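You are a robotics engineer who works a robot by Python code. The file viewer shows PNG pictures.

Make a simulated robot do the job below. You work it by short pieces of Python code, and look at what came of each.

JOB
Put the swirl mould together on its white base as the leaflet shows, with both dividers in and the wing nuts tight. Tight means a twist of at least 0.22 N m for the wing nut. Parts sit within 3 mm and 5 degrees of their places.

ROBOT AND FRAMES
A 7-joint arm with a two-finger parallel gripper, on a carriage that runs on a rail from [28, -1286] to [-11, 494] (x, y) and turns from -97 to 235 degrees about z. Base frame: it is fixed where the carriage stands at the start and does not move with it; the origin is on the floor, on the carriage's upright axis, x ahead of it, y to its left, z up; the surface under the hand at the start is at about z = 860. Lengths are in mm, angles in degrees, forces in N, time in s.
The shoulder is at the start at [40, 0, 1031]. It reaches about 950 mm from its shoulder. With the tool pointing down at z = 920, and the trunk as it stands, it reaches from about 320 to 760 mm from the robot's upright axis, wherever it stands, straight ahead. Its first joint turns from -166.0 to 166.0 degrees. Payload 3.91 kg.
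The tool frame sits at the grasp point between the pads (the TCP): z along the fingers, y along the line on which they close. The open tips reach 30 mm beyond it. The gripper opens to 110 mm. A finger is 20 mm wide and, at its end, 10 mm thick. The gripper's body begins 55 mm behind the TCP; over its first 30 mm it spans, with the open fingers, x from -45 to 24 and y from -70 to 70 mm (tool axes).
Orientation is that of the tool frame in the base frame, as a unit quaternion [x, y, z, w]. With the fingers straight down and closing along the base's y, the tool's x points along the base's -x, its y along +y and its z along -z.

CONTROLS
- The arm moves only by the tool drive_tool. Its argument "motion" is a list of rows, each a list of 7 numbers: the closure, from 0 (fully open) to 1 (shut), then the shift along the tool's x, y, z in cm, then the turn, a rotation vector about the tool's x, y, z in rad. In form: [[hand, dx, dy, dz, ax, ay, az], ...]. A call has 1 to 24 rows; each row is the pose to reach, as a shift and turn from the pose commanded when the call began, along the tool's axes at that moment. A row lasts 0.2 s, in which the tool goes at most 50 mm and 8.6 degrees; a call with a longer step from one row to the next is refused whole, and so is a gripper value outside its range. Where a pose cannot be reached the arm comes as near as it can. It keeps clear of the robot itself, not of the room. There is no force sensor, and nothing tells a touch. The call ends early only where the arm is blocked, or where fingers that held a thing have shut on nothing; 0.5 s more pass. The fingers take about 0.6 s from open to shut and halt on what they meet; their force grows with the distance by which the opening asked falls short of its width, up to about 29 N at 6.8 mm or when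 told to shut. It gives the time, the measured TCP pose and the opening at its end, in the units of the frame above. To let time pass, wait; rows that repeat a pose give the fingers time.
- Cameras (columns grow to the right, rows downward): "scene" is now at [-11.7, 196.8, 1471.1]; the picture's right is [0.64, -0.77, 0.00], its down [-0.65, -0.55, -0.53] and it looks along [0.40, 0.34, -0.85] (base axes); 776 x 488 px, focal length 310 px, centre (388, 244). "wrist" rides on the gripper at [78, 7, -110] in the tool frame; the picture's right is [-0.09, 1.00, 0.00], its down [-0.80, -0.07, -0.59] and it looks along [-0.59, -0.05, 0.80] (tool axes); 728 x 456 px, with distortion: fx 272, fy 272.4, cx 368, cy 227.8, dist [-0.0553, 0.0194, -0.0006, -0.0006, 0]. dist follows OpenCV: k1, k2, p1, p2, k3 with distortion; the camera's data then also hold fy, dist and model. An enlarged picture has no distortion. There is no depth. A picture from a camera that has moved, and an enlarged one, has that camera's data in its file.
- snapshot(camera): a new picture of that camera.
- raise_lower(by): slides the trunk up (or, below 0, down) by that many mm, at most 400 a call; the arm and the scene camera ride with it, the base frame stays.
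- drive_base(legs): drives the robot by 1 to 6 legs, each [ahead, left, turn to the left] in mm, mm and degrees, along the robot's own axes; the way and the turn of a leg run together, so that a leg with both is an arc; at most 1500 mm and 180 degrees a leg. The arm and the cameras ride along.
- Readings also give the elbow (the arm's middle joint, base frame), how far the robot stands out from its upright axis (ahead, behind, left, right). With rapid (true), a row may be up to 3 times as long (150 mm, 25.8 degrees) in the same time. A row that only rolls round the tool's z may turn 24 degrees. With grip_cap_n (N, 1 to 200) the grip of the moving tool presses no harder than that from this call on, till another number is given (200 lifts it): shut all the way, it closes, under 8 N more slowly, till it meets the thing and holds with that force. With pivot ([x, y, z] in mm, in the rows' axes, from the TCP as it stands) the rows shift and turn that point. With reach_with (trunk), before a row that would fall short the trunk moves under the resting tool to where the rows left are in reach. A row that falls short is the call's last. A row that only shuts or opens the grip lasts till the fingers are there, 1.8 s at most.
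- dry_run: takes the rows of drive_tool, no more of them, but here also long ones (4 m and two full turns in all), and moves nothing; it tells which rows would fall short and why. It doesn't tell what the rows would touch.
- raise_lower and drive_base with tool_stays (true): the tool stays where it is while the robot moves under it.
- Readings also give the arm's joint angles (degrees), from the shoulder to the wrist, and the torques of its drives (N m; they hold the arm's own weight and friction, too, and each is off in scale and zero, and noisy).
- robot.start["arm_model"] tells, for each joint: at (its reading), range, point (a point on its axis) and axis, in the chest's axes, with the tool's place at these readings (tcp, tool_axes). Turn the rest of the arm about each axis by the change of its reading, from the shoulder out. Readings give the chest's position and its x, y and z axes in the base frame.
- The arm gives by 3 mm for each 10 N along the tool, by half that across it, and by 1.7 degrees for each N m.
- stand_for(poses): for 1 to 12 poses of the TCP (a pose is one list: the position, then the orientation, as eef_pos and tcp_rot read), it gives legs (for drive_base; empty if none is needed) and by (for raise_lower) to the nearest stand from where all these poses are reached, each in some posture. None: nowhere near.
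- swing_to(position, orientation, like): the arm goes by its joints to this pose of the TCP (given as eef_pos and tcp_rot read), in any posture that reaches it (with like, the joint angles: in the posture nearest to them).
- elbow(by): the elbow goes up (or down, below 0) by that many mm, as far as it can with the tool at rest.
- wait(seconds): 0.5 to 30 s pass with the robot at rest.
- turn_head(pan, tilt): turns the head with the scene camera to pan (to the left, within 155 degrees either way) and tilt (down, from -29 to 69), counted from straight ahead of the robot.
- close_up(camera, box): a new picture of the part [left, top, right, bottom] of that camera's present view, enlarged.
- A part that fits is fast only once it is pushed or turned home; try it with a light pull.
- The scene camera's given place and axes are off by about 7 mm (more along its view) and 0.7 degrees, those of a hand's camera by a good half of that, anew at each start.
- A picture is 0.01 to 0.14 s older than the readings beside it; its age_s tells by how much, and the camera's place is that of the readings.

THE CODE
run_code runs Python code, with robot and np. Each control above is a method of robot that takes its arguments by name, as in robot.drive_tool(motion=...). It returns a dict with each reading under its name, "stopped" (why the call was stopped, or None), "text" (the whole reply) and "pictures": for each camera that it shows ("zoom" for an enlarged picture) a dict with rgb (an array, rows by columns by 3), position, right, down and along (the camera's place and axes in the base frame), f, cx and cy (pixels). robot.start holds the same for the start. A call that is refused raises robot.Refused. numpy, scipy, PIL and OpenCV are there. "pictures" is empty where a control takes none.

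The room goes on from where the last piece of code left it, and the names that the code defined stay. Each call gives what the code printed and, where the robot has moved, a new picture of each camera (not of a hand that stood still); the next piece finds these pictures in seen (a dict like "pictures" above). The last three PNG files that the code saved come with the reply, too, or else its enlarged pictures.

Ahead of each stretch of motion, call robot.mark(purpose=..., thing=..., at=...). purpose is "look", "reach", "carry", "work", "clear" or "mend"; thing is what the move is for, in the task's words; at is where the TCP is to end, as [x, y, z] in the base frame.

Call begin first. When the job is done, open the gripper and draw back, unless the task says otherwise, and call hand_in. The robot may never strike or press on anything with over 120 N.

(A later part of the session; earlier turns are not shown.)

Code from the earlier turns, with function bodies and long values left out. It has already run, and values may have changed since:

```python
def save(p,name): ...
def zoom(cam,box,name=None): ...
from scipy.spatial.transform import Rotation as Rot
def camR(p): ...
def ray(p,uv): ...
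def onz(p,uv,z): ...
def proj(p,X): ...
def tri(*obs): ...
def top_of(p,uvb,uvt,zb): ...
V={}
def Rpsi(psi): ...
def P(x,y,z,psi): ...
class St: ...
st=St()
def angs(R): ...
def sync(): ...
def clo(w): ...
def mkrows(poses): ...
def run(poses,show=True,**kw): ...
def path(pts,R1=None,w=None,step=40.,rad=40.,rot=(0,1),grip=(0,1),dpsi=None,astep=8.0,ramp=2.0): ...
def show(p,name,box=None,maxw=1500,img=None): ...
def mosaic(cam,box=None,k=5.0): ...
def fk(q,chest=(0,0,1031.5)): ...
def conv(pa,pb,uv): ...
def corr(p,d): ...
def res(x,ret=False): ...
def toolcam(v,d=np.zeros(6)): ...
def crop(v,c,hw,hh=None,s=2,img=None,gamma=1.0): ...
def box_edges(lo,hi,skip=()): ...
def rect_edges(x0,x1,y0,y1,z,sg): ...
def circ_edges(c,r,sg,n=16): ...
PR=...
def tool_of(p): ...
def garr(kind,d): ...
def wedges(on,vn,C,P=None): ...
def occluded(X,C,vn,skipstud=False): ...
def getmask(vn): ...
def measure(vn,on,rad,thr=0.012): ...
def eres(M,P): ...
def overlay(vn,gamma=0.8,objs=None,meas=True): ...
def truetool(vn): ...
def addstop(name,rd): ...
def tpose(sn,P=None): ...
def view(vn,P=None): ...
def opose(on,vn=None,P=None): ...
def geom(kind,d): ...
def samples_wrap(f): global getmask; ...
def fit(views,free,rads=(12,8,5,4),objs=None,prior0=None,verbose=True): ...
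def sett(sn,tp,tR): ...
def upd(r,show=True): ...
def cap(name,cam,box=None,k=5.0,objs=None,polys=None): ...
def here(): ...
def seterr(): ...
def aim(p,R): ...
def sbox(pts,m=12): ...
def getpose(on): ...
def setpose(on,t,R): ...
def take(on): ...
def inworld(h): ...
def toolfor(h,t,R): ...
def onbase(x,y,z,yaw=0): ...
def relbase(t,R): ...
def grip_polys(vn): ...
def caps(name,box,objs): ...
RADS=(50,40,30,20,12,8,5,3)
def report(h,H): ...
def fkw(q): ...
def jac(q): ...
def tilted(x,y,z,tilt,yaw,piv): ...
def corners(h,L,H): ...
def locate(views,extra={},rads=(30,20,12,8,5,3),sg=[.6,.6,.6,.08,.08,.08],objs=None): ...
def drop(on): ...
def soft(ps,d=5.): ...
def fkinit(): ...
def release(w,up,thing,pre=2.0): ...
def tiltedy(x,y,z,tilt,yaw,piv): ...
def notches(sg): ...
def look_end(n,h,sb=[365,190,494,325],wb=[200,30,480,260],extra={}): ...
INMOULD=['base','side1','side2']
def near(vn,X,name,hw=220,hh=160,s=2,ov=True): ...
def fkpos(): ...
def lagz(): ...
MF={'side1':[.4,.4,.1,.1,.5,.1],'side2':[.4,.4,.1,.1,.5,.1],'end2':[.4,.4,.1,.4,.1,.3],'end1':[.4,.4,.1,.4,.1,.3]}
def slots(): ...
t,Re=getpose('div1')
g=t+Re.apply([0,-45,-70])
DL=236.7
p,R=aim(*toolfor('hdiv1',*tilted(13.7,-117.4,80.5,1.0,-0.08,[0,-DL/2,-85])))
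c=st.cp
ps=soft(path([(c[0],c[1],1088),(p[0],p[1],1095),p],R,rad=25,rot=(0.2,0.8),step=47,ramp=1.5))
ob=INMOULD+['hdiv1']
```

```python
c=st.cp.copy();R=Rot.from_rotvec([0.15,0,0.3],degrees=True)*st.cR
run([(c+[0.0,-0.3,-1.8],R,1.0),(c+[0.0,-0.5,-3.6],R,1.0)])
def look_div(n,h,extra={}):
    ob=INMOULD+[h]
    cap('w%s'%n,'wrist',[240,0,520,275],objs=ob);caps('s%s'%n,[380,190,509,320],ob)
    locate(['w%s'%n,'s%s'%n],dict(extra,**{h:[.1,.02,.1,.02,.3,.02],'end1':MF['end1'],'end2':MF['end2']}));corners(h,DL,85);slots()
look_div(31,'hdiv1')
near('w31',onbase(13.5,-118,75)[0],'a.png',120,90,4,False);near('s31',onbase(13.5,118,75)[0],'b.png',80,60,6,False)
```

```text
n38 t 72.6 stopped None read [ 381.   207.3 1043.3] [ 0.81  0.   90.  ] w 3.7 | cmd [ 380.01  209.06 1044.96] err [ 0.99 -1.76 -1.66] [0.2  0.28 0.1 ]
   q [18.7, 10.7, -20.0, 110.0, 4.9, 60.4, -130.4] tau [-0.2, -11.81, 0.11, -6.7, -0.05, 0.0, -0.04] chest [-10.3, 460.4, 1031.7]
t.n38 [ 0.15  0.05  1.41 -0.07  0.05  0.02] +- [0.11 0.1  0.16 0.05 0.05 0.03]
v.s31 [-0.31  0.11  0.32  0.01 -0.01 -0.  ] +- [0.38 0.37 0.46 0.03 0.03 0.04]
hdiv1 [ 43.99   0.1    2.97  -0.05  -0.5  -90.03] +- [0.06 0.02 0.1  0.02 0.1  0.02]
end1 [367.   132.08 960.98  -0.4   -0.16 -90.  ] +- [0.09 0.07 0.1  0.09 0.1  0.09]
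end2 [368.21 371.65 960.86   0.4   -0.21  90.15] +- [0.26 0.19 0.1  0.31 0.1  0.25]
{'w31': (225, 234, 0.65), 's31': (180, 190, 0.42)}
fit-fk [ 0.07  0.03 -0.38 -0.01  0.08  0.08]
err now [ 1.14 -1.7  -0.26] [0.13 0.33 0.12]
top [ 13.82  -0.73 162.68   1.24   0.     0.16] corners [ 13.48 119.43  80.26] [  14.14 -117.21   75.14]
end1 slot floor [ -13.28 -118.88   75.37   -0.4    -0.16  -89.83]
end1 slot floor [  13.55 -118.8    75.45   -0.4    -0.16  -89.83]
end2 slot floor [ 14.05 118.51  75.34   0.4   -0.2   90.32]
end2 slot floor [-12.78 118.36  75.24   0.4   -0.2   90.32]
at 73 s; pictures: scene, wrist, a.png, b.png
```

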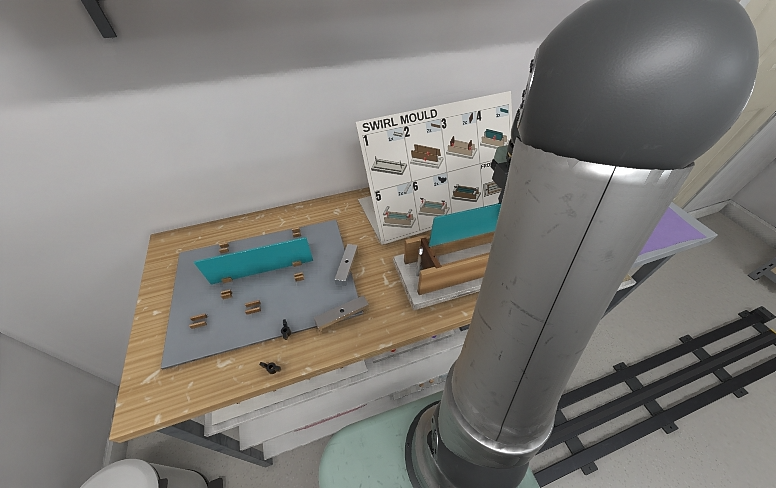

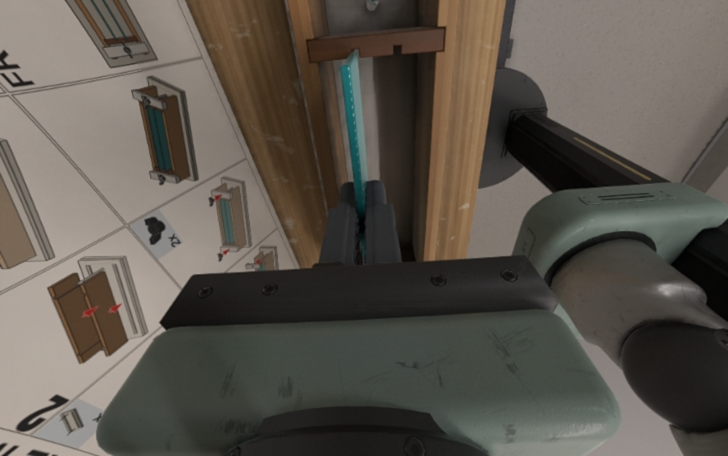

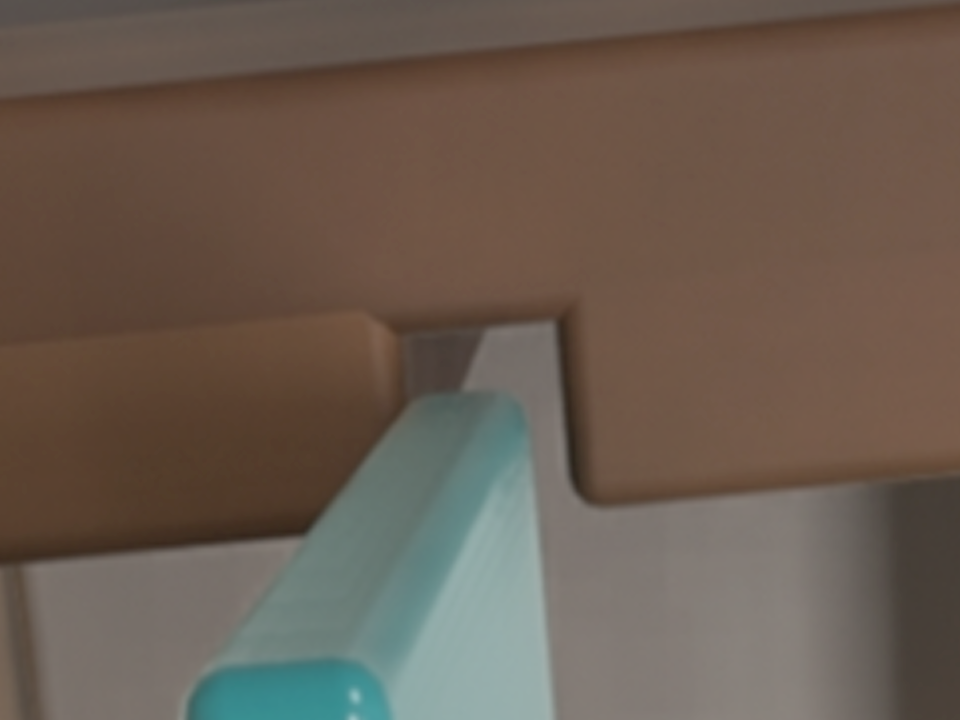

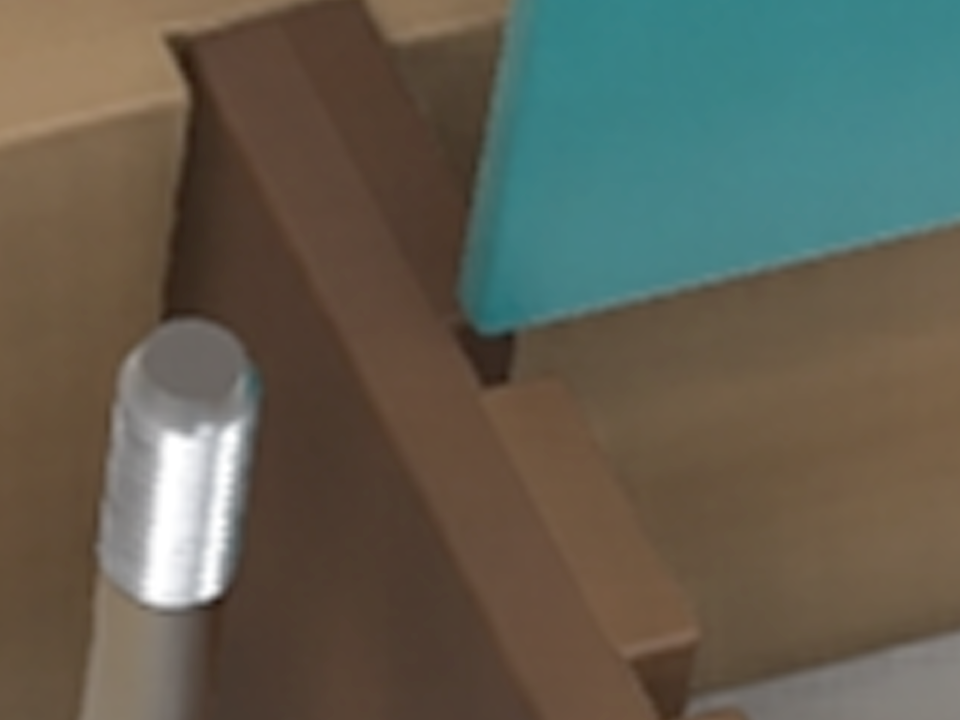

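```python
c=st.cp.copy();R=Rot.from_rotvec([0,0,-0.2],degrees=True)*st.cR
run([(c+[-0.35,-0.6,-0.2],R,1.0),(c+[-0.35,-1.2,-1.5],R,1.0),(c+[-0.25,-1.8,-2.8],R,1.0)])
look_div(32,'hdiv1')
near('w32',onbase(13.5,-118,75)[0],'a.png',120,90,3,False);near('s32',onbase(13.5,118,75)[0],'b.png',80,60,4,False)
```

```text
n39 t 73.4 stopped None read [ 379.9  204.6 1041. ] [ 0.81  0.   90.  ] w 3.7 | cmd [ 379.76  207.26 1042.16] err [ 0.14 -2.66 -1.16] [0.21 0.28 0.3 ]
   q [19.0, 11.2, -20.1, 110.0, 5.1, 60.1, -130.8] tau [0.44, -11.86, -0.05, -7.36, -0.02, -0.03, -0.19] chest [-10.2, 460.3, 1031.7]
t.n39 [ 1.4   0.68  0.31 -0.07  0.05 -0.03] +- [0.1  0.11 0.15 0.06 0.05 0.03]
v.s32 [-0.29  0.14  0.36  0.01 -0.01  0.  ] +- [0.38 0.37 0.46 0.03 0.03 0.04]
hdiv1 [ 44.     0.1    2.97  -0.05  -0.54 -90.03] +- [0.06 0.02 0.1  0.02 0.1  0.02]
end1 [367.32 131.6  960.98   1.69  -0.16 -90.04] +- [0.1  0.08 0.1  0.09 0.1  0.09]
end2 [368.17 371.67 960.87   0.37  -0.21  90.16] +- [0.26 0.19 0.1  0.31 0.1  0.25]
{'w32': (222, 238, 0.6), 's32': (189, 196, 0.39)}
fit-fk [ 0.66  0.65 -0.2  -0.08 -0.05  0.14]
err now [ 1.54 -1.98 -0.85] [0.14 0.33 0.27]
top [ 14.01  -2.8  159.29   1.28   0.     0.11] corners [ 13.78 117.42  76.95] [  14.23 -119.22   71.67]
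end1 slot floor [ -12.95 -119.36   75.41    1.69   -0.15  -89.86]
end1 slot floor [  13.88 -119.3    75.49    1.69   -0.15  -89.86]
end2 slot floor [ 14.01 118.54  75.34   0.37  -0.21  90.33]
end2 slot floor [-12.82 118.38  75.25   0.37  -0.21  90.33]
at 73 s; pictures: scene, wrist, a.png, b.png
```

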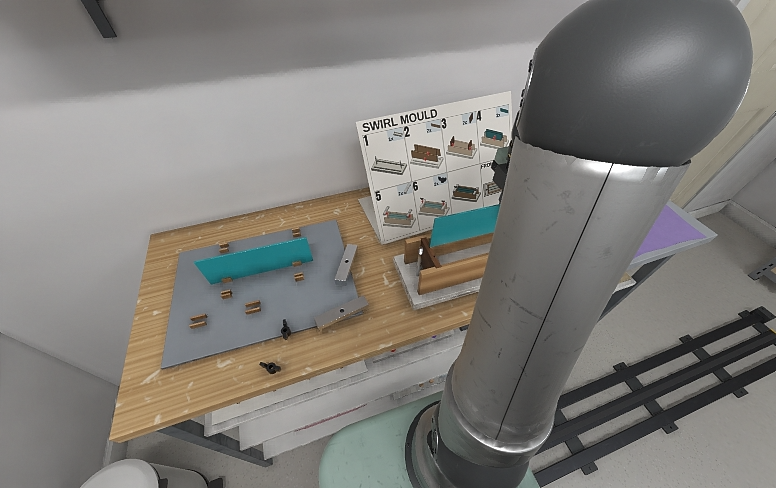

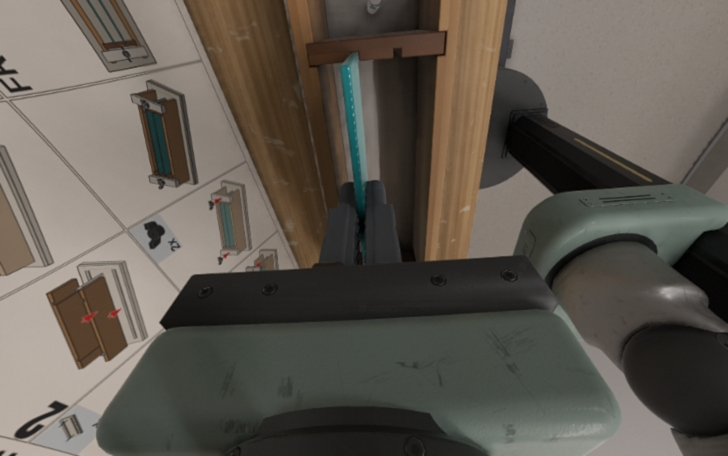

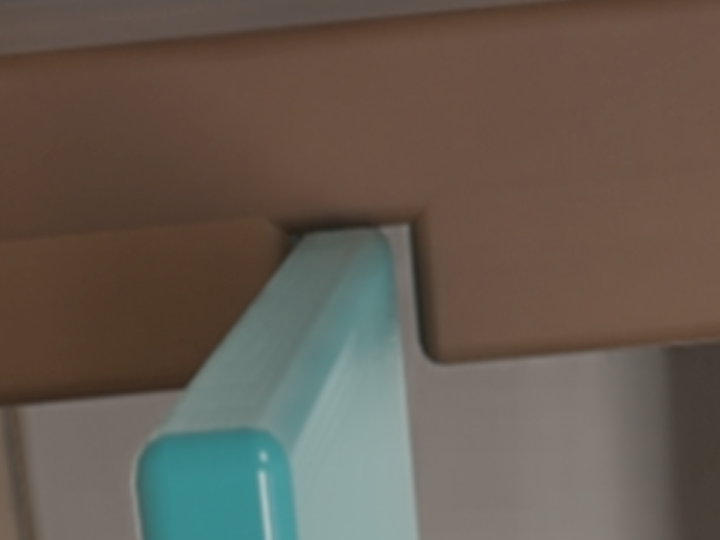

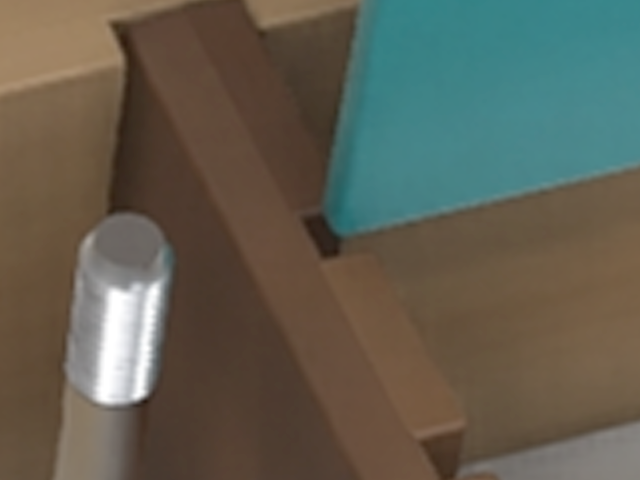

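```python
PR['end1'][3]=0.1;MF['end1'][3]=MF['end2'][3]=0.05
ps=[aim(*toolfor('hdiv1',*tilted(x,y,z,tl,yw,[0,-DL/2,-85])))+(1.0,) for x,y,z,tl,yw in((14.0,-119.0,70,1.0,0.0),(13.9,-118.8,67,0.4,-0.03))]
run(ps);print('lag',lagz())
look_div(33,'hdiv1')
near('s33',onbase(13.5,118,75)[0],'b.png',80,60,4,False)
t,R=inworld('hdiv1');zL=relbase(t+R.apply([0,DL/2,-85]),R)[2]
if zL<72:
    ps=[aim(*toolfor('hdiv1',*tilted(13.8,-118.5,z,0,-0.05,[0,-DL/2,-85])))+(1.0,) for z in(60,46,30,15,6,2,-1.3)]
    run(ps);print('lag',lagz())
    look_div(34,'hdiv1');show(V['w34'],'a.png',img=overlay('w34'),maxw=1100);show(V['s34'],'c.png',img=overlay('s34'))
```

```text
n40 t 74.4 stopped None read [ 381.   205.8 1034.8] [-0.49  0.33 89.68] w 3.7 | cmd [ 379.55  208.96 1036.37] err [ 1.45 -3.16 -1.57] [-0.21  0.6   0.12]
   q [18.3, 11.2, -20.1, 111.1, 4.0, 58.4, -129.3] tau [0.38, -11.52, 0.16, -7.47, 0.02, 0.09, -0.17] chest [-10.3, 460.3, 1031.7]
lag 0.30011626583223006
t.n40 [-0.26  0.83 -0.04  0.08 -0.01 -0.04] +- [0.1  0.09 0.14 0.05 0.05 0.03]
v.s33 [-0.35  0.11  0.31  0.   -0.02 -0.01] +- [0.38 0.37 0.46 0.03 0.03 0.04]
hdiv1 [ 44.02   0.1    2.95  -0.06  -0.62 -90.03] +- [0.06 0.02 0.1  0.02 0.09 0.02]
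end1 [366.76 131.27 960.98   0.09  -0.16 -90.27] +- [0.08 0.07 0.1  0.04 0.1  0.09]
end2 [368.32 371.59 960.88   0.37  -0.21  90.12] +- [0.27 0.19 0.1  0.05 0.1  0.25]
{'w33': (231, 240, 0.52), 's33': (183, 189, 0.47)}
fit-fk [ 0.21  0.33 -0.47 -0.08  0.03  0.11]
err now [ 1.19 -2.33 -1.62] [-0.13  0.59  0.07]
top [ 13.72  -1.36 151.83   0.21   0.25  -0.22] corners [ 13.8  117.29  67.26] [  12.88 -119.41   66.41]
end1 slot floor [ -13.51 -119.63   75.39    0.09   -0.16  -90.1 ]
end1 slot floor [  13.32 -119.68   75.46    0.09   -0.16  -90.1 ]
end2 slot floor [ 14.16 118.45  75.36   0.37  -0.21  90.29]
end2 slot floor [-12.68 118.31  75.26   0.37  -0.21  90.29]
n41 t 76.0 stopped None read [380.7 207.6 969.8] [-0.24 -0.24 89.68] w 3.7 | cmd [379.78 210.16 968.4 ] err [ 0.92 -2.56  1.4 ] [ 0.24  0.29 -0.05]
   q [19.8, 16.3, -18.8, 116.5, 6.9, 47.9, -131.6] tau [-0.98, -13.13, -0.17, -5.58, -0.34, -0.36, -0.02] chest [-10.3, 460.3, 1031.7]
lag 2.366314671329633
t.n41 [-0.01  0.53 -1.35  0.17  0.05 -0.02] +- [0.05 0.05 0.09 0.05 0.06 0.03]
v.s34 [-0.31  0.09  0.41 -0.01 -0.02  0.  ] +- [0.38 0.38 0.47 0.03 0.03 0.05]
hdiv1 [ 44.01   0.1    2.96  -0.06  -0.53 -90.02] +- [0.07 0.02 0.1  0.02 0.21 0.02]
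end1 [367.34 131.88 960.98   0.04  -0.16 -90.27] +- [0.05 0.05 0.08 0.04 0.1  0.06]
end2 [368.47 371.93 960.88   0.37  -0.22  90.05] +- [0.25 0.2  0.1  0.05 0.1  0.26]
{'w34': (223, 229, 0.86), 's34': (166, 169, 0.58)}
fit-fk [ 0.28  0.04 -0.1   0.16 -0.02  0.2 ]
err now [ 0.91 -2.03  0.05] [ 0.41  0.34 -0.07]
top [13.63  0.12 85.79  0.45 -0.25 -0.19] corners [ 14.39 119.13   1.72] [  13.6  -117.56   -0.14]
end1 slot floor [ -12.93 -119.02   75.38    0.04   -0.16  -90.1 ]
end1 slot floor [  13.9  -119.07   75.46    0.04   -0.16  -90.1 ]
end2 slot floor [ 14.31 118.77  75.36   0.37  -0.21  90.22]
end2 slot floor [-12.52 118.66  75.26   0.37  -0.21  90.22]
a.png scale 0.7437 box None full (1420, 1479, 3)
c.png scale 1 box None full (780, 775, 3)
at 76 s; pictures: scene, wrist, b.png, a.png, c.png
```

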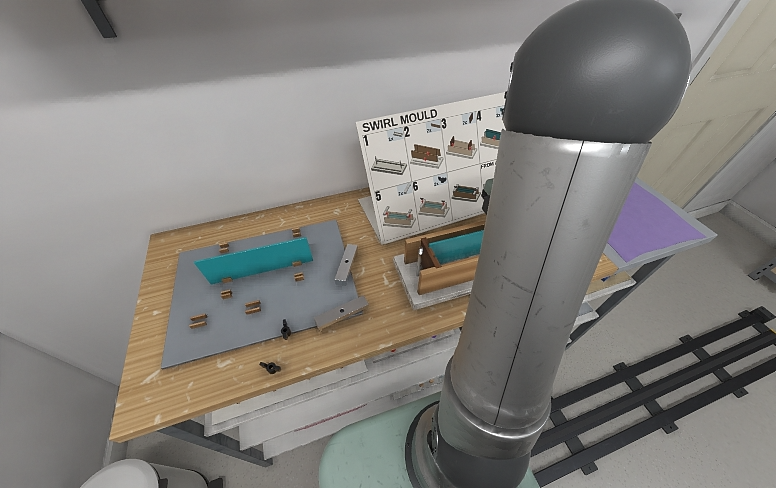

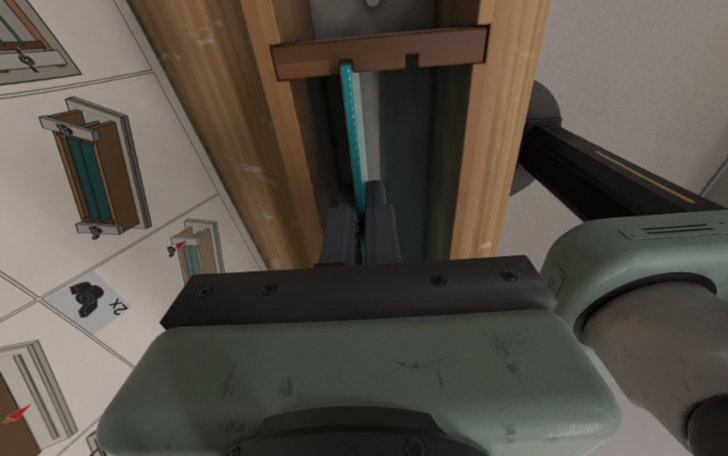

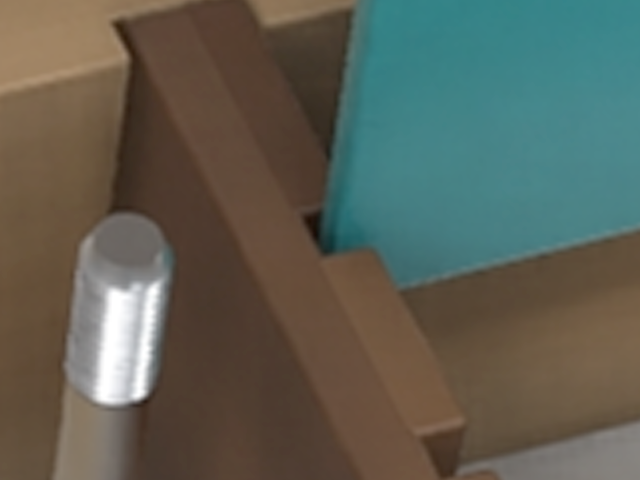

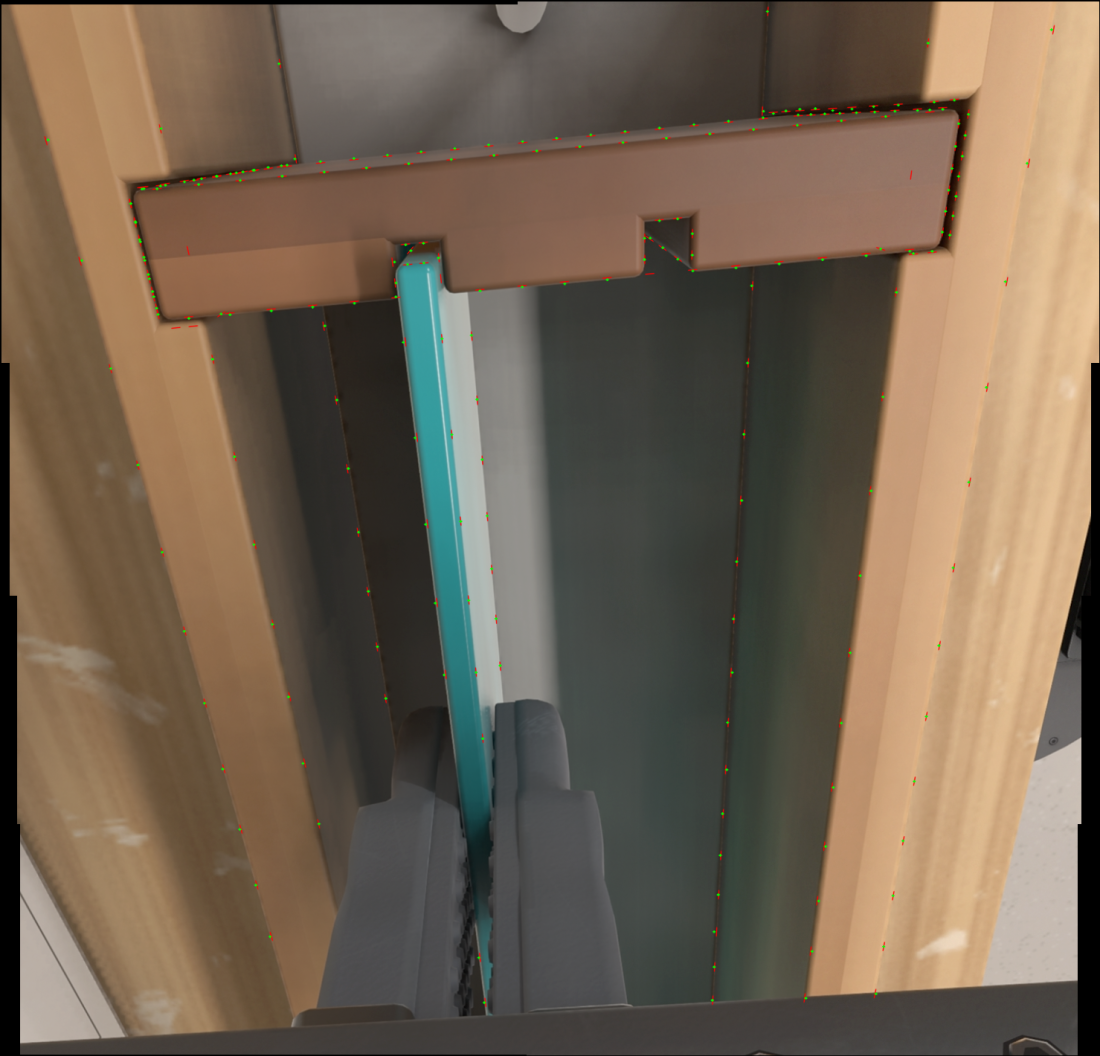

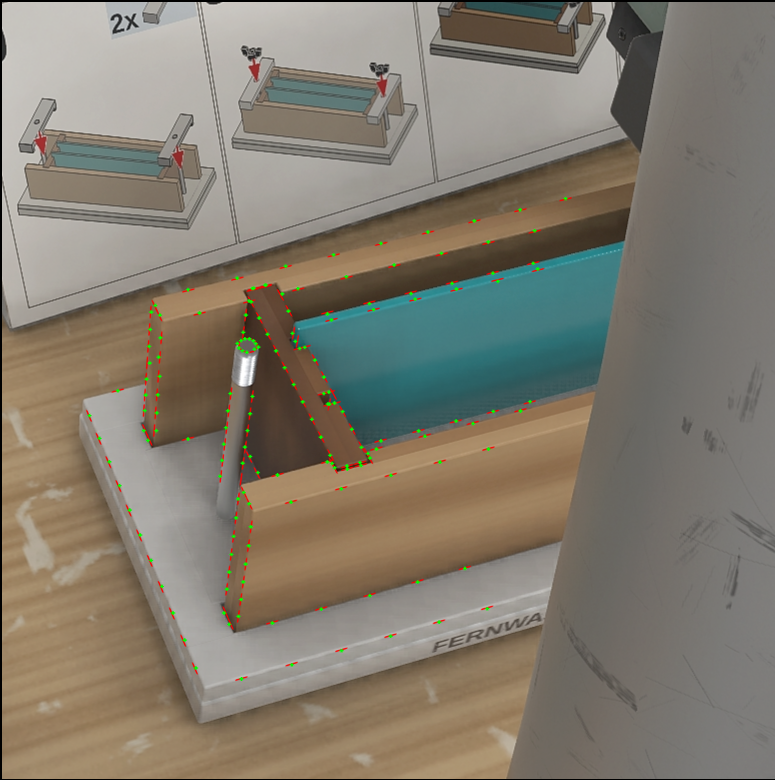

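```python
drop('div1');INMOULD.append('div1');setpose('div1',*onbase(13.9,0.2,85.2,-0.1))
release(14,58,'first divider',2)
t,Re=getpose('div2');g=t+Re.apply([0,-45,-60]);g[2]=950
st.ep=np.array([-0.4,-1.4,1.2]);st.eR=Rot.from_rotvec([0.0,0.35,0.15],degrees=True)
p,R=aim(g+[0,0,45],Rpsi(89.27));print(g)
robot.mark(purpose='reach',thing='second divider',at=[float(x) for x in g])
run(path([(392,255,1040),(p[0],p[1],1035),p],R,w=22,rad=35,rot=(0.0,0.9),step=46,ramp=1.5))
cap('w35','wrist',[280,0,700,275],objs=['div2','nutA','nutB','bar1'])
locate(['w35'],{},rads=RADS)
st.eR=Rot.from_rotvec([-0.15,0.45,0.2],degrees=True)
p,R=aim(g+[-0.6,-0.6,0],Rpsi(89.27))
run(path([p],R,step=25,rot=(0,0.6),w=16)+[(p,R,1.0)])
cap('w36','wrist',[280,0,728,275],objs=['div2','nutA','nutB','bar1'])
caps('s36',[170,220,345,385],['div2','nutA','nutB'])
locate(['w36','s36'],{'div2':[1,1,.5,.3,1,.3]},rads=RADS)
take('div2')
show(V['w36'],'b.png',img=overlay('w36'),maxw=1100)
```

```text
n42 t 77.2 stopped None read [ 380.   208.9 1026.1] [-0.33 -0.32 89.51] w 13.4 | cmd [ 379.78  210.16 1026.4 ] err [ 0.22 -1.26 -0.3 ] [ 0.16  0.2  -0.21]
   q [19.0, 11.4, -19.1, 112.4, 4.3, 56.5, -129.3] tau [-0.59, -11.23, 0.2, -6.82, -0.09, 0.07, -0.09] chest [-10.2, 460.3, 1031.7]
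[499.54 691.81 950.  ]
n43 t 80.3 stopped None read [502.  691.8 995.8] [ 0.08  0.08 89.19] w 22.6 | cmd [499.94 693.21 993.8 ] err [ 2.06 -1.41  2.  ] [0.08 0.43 0.07]
   q [-24.2, 26.0, 1.8, 95.7, -0.8, 58.5, -62.3] tau [0.15, -17.55, 0.99, -6.72, 0.06, -0.06, -0.14] chest [-10.2, 460.6, 1032.0]
t.n43 [ 0.2   0.93 -1.39  0.01  0.1  -0.08] +- [0.08 0.16 0.23 0.06 0.05 0.03]
{'w35': (158, 169, 0.44)}
fit-fk [-0.06  1.06  0.73  0.06 -0.09  0.21]
err now [ 2.26 -0.49  0.61] [ 0.09  0.53 -0.01]
n44 t 81.7 stopped None read [499.4 689.7 949.3] [ 0.33  0.16 89.19] w 3.7 | cmd [496.68 691.7  949.39] err [ 2.72 -2.   -0.09] [0.18 0.61 0.12]
   q [-23.9, 28.6, 2.0, 99.4, -1.1, 52.0, -62.3] tau [-0.05, -16.89, 1.15, -5.26, 0.12, 0.15, -0.11] chest [-10.2, 460.5, 1032.0]
t.n44 [-0.58 -0.2   0.32 -0.13 -0.06 -0.06] +- [0.2  0.18 0.32 0.06 0.06 0.04]
v.s36 [-0.29  0.13  0.39 -0.01 -0.01 -0.01] +- [0.39 0.39 0.43 0.03 0.03 0.04]
div2 [499.34 736.82 952.29  -0.05  -0.32  -0.86] +- [0.24 0.21 0.35 0.14 0.1  0.09]
{'w36': (128, 144, 0.52), 's36': (142, 144, 0.36)}
fit-fk [-0.49  0.73  0.18  0.08  0.02  0.13]
err now [ 2.14 -2.2   0.24] [0.05 0.55 0.06]
hdiv2 [ 47.33   0.21   2.51  -0.42   0.24 -89.98]
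b.png scale 0.4707 box None full (1432, 2337, 3)
at 82 s; pictures: scene, wrist, b.png
```

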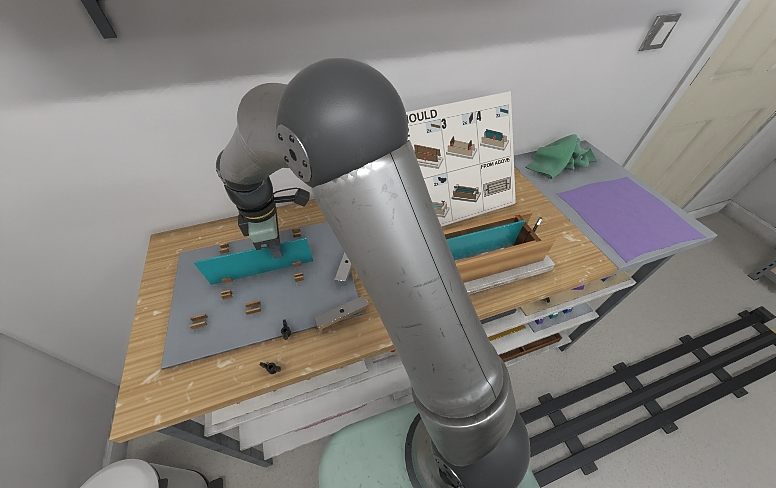

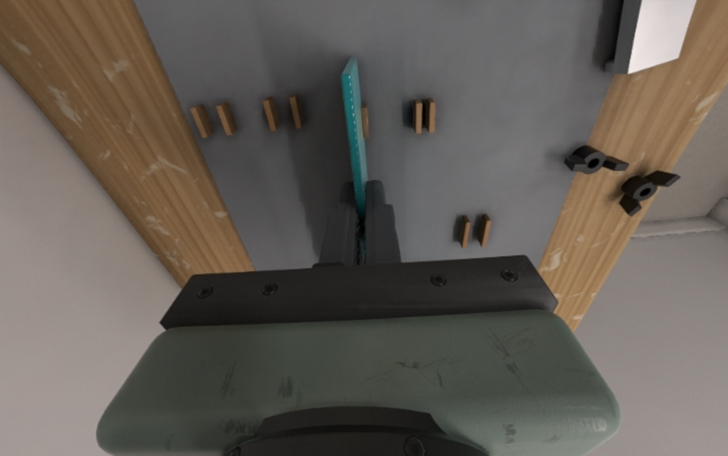

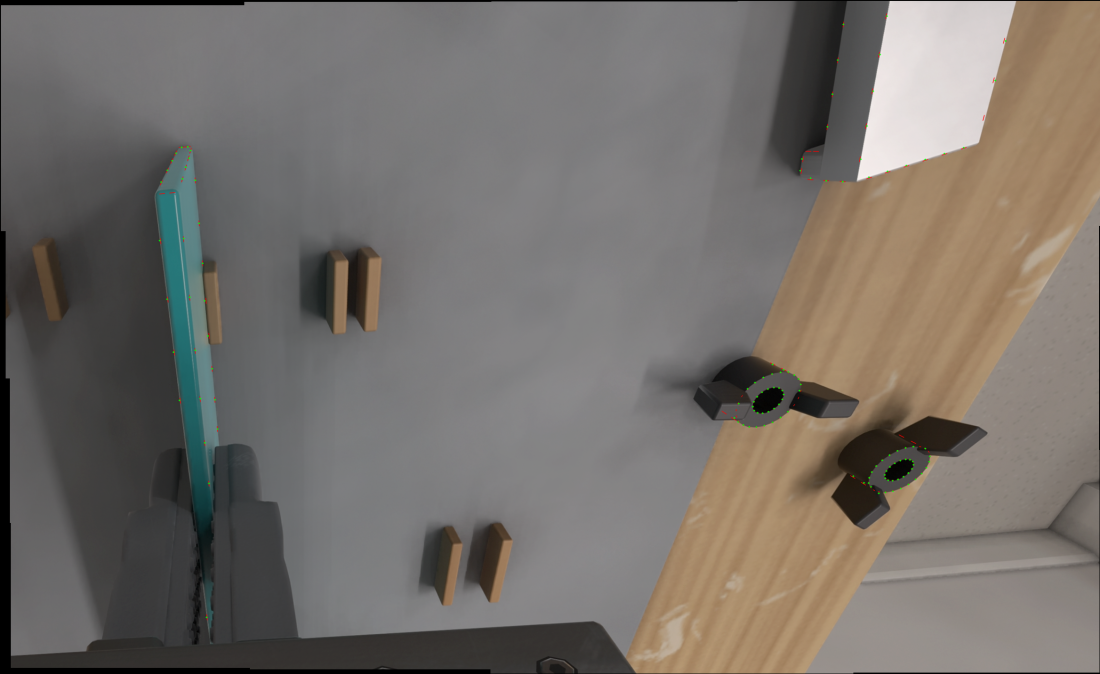

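```python
PR['hdiv2'][[1,3,5]]=[0.1,-0.05,-90.03]
st.ep=np.array([1.3,-1.9,-1.0]);st.eR=Rot.from_rotvec([0.0,0.4,0.05],degrees=True)
p,R=aim(*toolfor('hdiv2',*tilted(-13.0,-117.6,79.5,1.1,-0.1,[0,-DL/2,-85])))
c=st.cp
ps=soft(path([(c[0],c[1],1088),(p[0],p[1],1095),p],R,rad=25,rot=(0.2,0.8),step=47,ramp=1.5))
robot.mark(purpose='carry',thing='second divider',at=[354,205,968])
run(ps)
ob=INMOULD+['hdiv2']
cap('w37','wrist',[210,0,540,275],objs=ob)
caps('s37',[380,190,509,320],ob)
MF['div1']=[.4,.4,.3,.2,.4,.1]
locate(['w37','s37'],dict(MF,hdiv2=[.3,.05,.3,.05,.4,.03]),rads=RADS);corners('hdiv2',DL,85);SL=slots()
show(V['w37'],'a.png',img=overlay('w37'),maxw=1200);show(V['s37'],'b.png',img=overlay('s37'))
```

```text
n45 t 85.6 stopped None read [ 352.4  202.1 1049.6] [ 1.13 -0.   89.84] w 3.7 | cmd [ 352.82  205.84 1049.7 ] err [-0.42 -3.74 -0.1 ] [-0.21  0.35  0.13]
   q [17.2, 8.0, -24.2, 113.0, 4.7, 60.5, -132.9] tau [-0.71, -10.43, 0.41, -7.5, 0.01, 0.16, -0.06] chest [-10.2, 460.5, 1032.0]
t.n45 [ 0.28  0.85 -0.63  0.04  0.02 -0.05] +- [0.13 0.1  0.26 0.06 0.05 0.03]
v.s37 [-0.24  0.12  0.34  0.   -0.01  0.  ] +- [0.38 0.38 0.47 0.03 0.03 0.04]
side1 [411.67 251.77 960.71   0.02  -0.06  -0.17] +- [0.13 0.11 0.1  0.08 0.42 0.06]
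side2 [323.56 251.97 961.    -0.06   0.46 179.81] +- [0.11 0.12 0.1  0.09 0.33 0.05]
end2 [368.54 371.92 960.88   0.37  -0.22  90.  ] +- [0.25 0.2  0.1  0.05 0.1  0.25]
end1 [367.38 131.83 960.99   0.01  -0.17 -90.31] +- [0.11 0.08 0.1  0.05 0.1  0.11]
div1 [381.54 252.11 970.9    0.03  -0.15  -0.29] +- [0.15 0.16 0.28 0.18 0.11 0.08]
hdiv2 [ 47.3    0.1    2.5   -0.06   0.17 -90.04] +- [0.11 0.04 0.25 0.04 0.13 0.02]
{'w37': (262, 270, 0.7), 's37': (195, 200, 0.38)}
fit-fk [-0.3   0.11  0.57  0.05 -0.05  0.08]
err now [-0.14 -2.89 -0.74] [-0.17  0.37  0.08]
top [-14.46  -1.92 166.87   1.    -0.04  -0.08] corners [-14.24 117.89  83.95] [ -14.56 -118.77   79.82]
end1 slot floor [ -12.89 -119.06   75.39    0.01   -0.17  -90.14]
end1 slot floor [  13.94 -119.12   75.47    0.01   -0.17  -90.14]
end2 slot floor [ 14.38 118.75  75.36   0.37  -0.22  90.17]
end2 slot floor [-12.45 118.67  75.26   0.37  -0.22  90.17]
a.png scale 0.6893 box None full (1422, 1741, 3)
b.png scale 1 box None full (780, 775, 3)
at 86 s; pictures: scene, wrist, a.png, b.png
```

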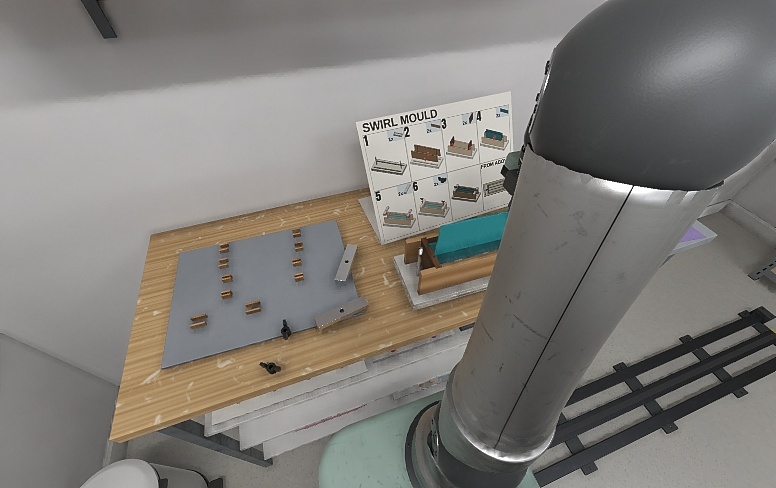

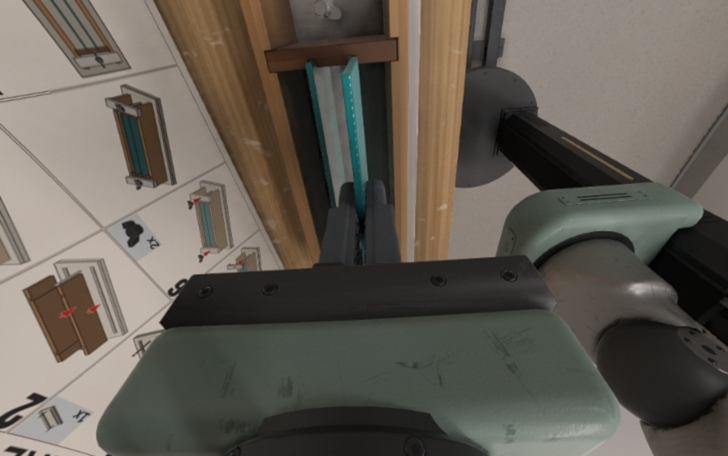

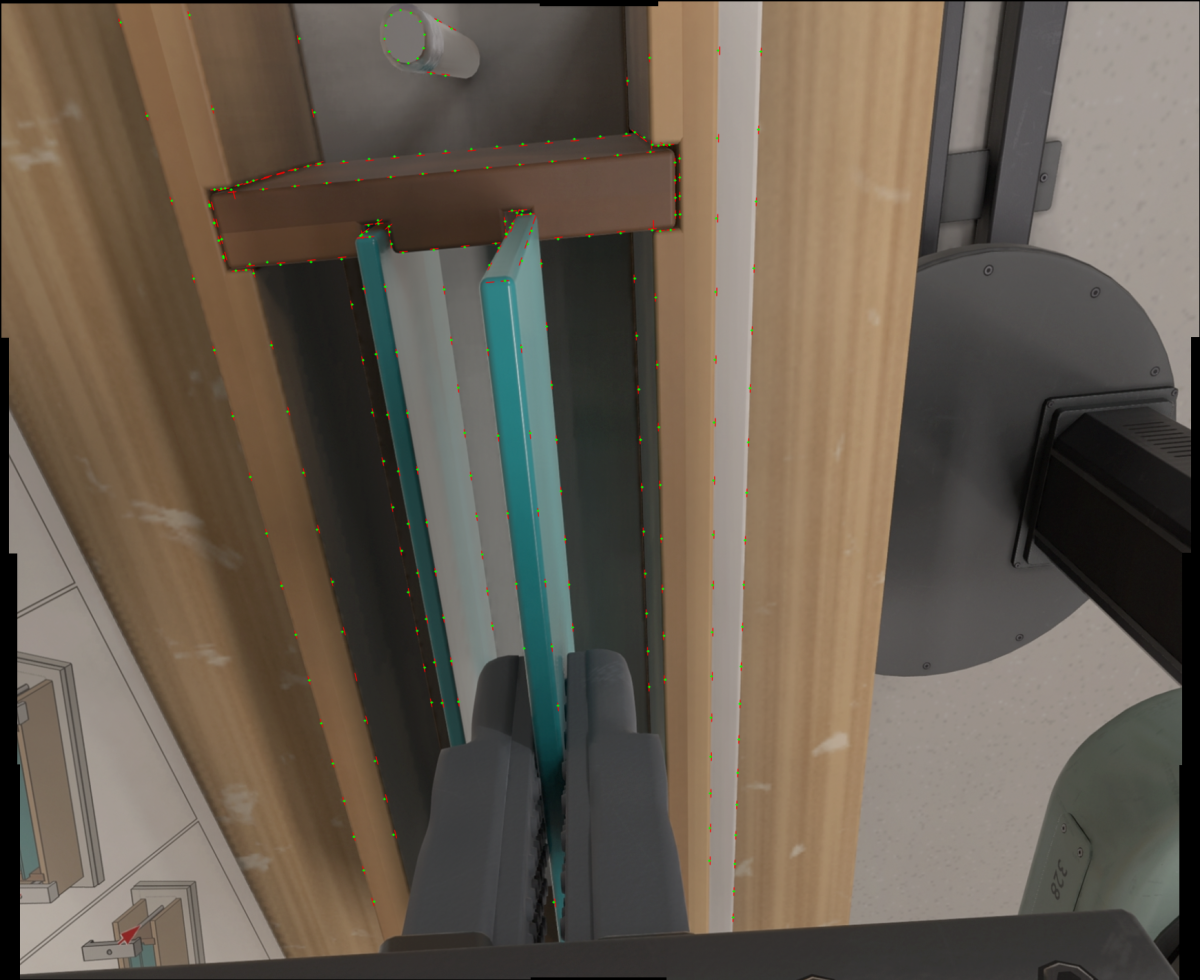

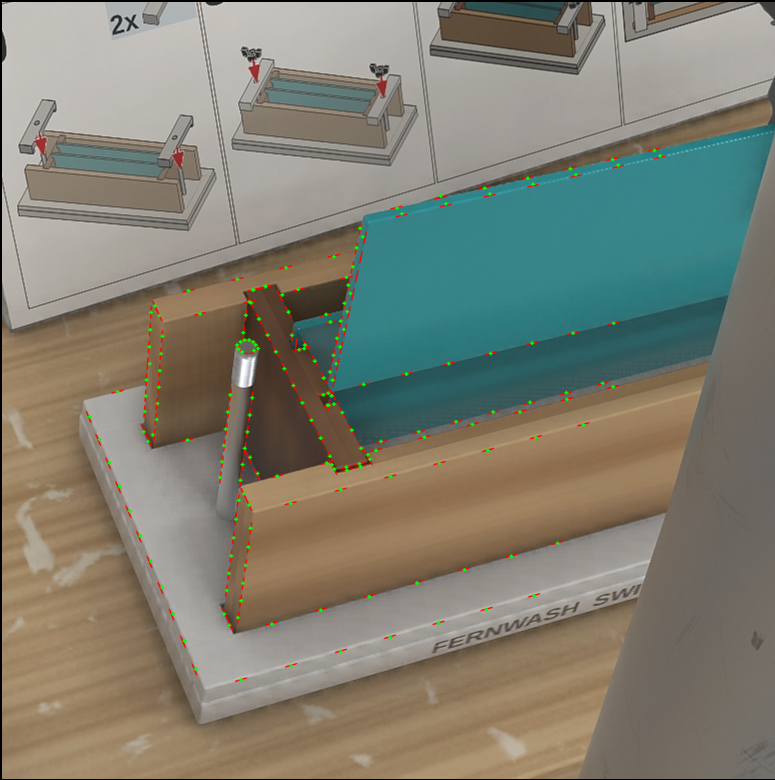

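```python
c=st.cp.copy();R=st.cR
run([(c+[0.7,0.0,-1.8],R,1.0),(c+[0.7,0.0,-3.4],R,1.0)])
look_div(38,'hdiv2')
near('w38',onbase(-13,-118,75)[0],'a.png',120,90,3,False)
```

```text
n46 t 86.2 stopped None read [ 353.7  205.5 1046.6] [ 1.13 -0.   89.84] w 3.7 | cmd [ 353.52  205.84 1046.3 ] err [ 0.18 -0.34  0.3 ] [-0.21  0.35  0.13]
   q [17.2, 8.2, -24.1, 113.3, 4.8, 60.1, -132.8] tau [-0.66, -11.0, 0.29, -7.03, -0.03, 0.0, -0.08] chest [-10.3, 460.6, 1032.0]
t.n46 [-0.09 -1.75 -0.98  0.07  0.06 -0.05] +- [0.1  0.09 0.16 0.05 0.04 0.03]
v.s38 [-0.24  0.12  0.36  0.   -0.01  0.  ] +- [0.38 0.37 0.46 0.03 0.03 0.04]
hdiv2 [ 47.29   0.1    2.5   -0.06   0.16 -90.04] +- [0.09 0.02 0.1  0.02 0.12 0.02]
end1 [367.37 131.87 961.    -0.02  -0.18 -90.32] +- [0.1  0.07 0.1  0.05 0.1  0.1 ]
end2 [368.55 371.91 960.88   0.37  -0.22  89.96] +- [0.25 0.2  0.1  0.05 0.1  0.25]
{'w38': (258, 267, 0.71), 's38': (193, 199, 0.38)}
fit-fk [ 0.35 -0.02  0.32  0.03 -0.08  0.16]
err now [ 0.09 -2.09 -0.68] [-0.14  0.41  0.08]
top [-13.53  -1.13 163.55   1.05  -0.01  -0.08] corners [-13.36 118.75  80.73] [ -13.69 -117.91   76.41]
end1 slot floor [ -12.9  -119.02   75.39   -0.02   -0.18  -90.15]
end1 slot floor [  13.93 -119.09   75.48   -0.02   -0.18  -90.15]
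end2 slot floor [ 14.39 118.72  75.36   0.37  -0.22  90.13]
end2 slot floor [-12.45 118.66  75.26   0.37  -0.22  90.13]
at 86 s; pictures: scene, wrist, a.png
```

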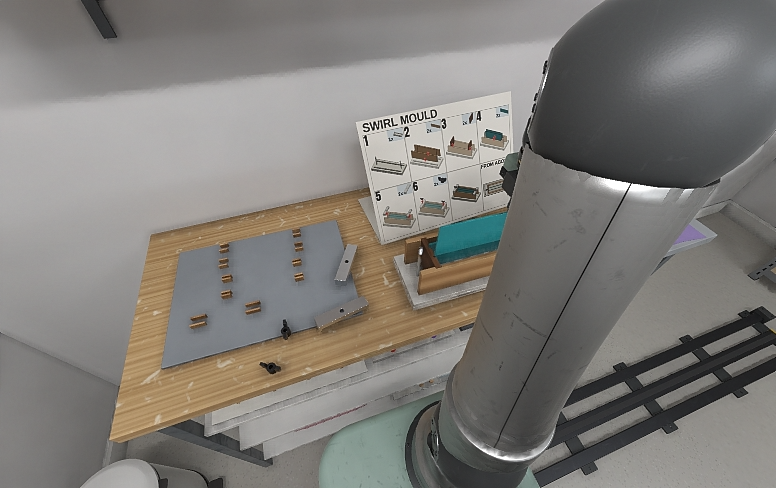

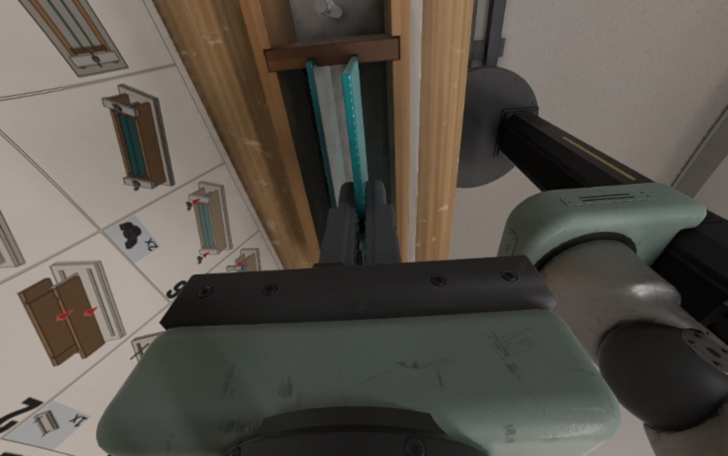

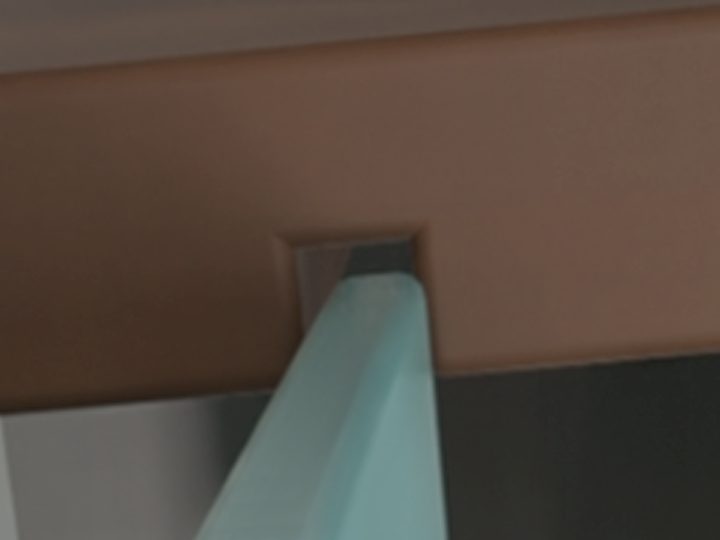

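```python
c=st.cp.copy();R=st.cR
run([(c+[0.65,-0.1,-0.4],R,1.0),(c+[0.65,-0.4,-1.9],R,1.0),(c+[0.65,-0.8,-3.6],R,1.0)])
look_div(39,'hdiv2')
near('w39',onbase(-13,-118,75)[0],'a.png',120,90,3,False);near('s39',onbase(-13,118,75)[0],'b.png',80,60,4,False)
```

```text
n47 t 87.1 stopped None read [ 353.4  201.8 1043.2] [ 1.13 -0.   89.84] w 3.7 | cmd [ 354.17  205.04 1042.7 ] err [-0.77 -3.24  0.5 ] [-0.21  0.35  0.13]
   q [17.3, 8.6, -24.1, 113.2, 5.0, 59.8, -133.1] tau [-0.05, -10.63, 0.26, -6.72, 0.07, 0.01, -0.14] chest [-10.2, 460.5, 1032.0]
t.n47 [ 1.25  0.6   0.15 -0.02  0.02 -0.02] +- [0.09 0.08 0.15 0.05 0.04 0.03]
v.s39 [-0.26  0.1   0.32 -0.   -0.01  0.  ] +- [0.38 0.37 0.46 0.03 0.03 0.04]
hdiv2 [ 47.29   0.1    2.5   -0.06   0.18 -90.04] +- [0.09 0.02 0.1  0.02 0.11 0.02]
end1 [367.86 131.46 961.01  -0.01  -0.18 -90.34] +- [0.09 0.07 0.1  0.04 0.1  0.11]
end2 [368.58 371.9  960.88   0.37  -0.22  89.93] +- [0.25 0.19 0.1  0.05 0.1  0.25]
{'w39': (264, 268, 0.63), 's39': (196, 201, 0.37)}
fit-fk [ 0.05 -0.11  0.18 -0.03 -0.08  0.09]
err now [ 0.48 -2.64  0.64] [-0.23  0.37  0.11]
top [-12.51  -2.47 161.21   0.93  -0.05  -0.05] corners [-12.34 117.25  78.15] [ -12.55 -119.42   74.29]
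end1 slot floor [ -12.41 -119.42   75.4    -0.01   -0.18  -90.17]
end1 slot floor [  14.42 -119.5    75.49   -0.01   -0.18  -90.17]
end2 slot floor [ 14.41 118.72  75.36   0.37  -0.22  90.11]
end2 slot floor [-12.42 118.67  75.26   0.37  -0.22  90.11]
at 87 s; pictures: scene, wrist, a.png, b.png
```

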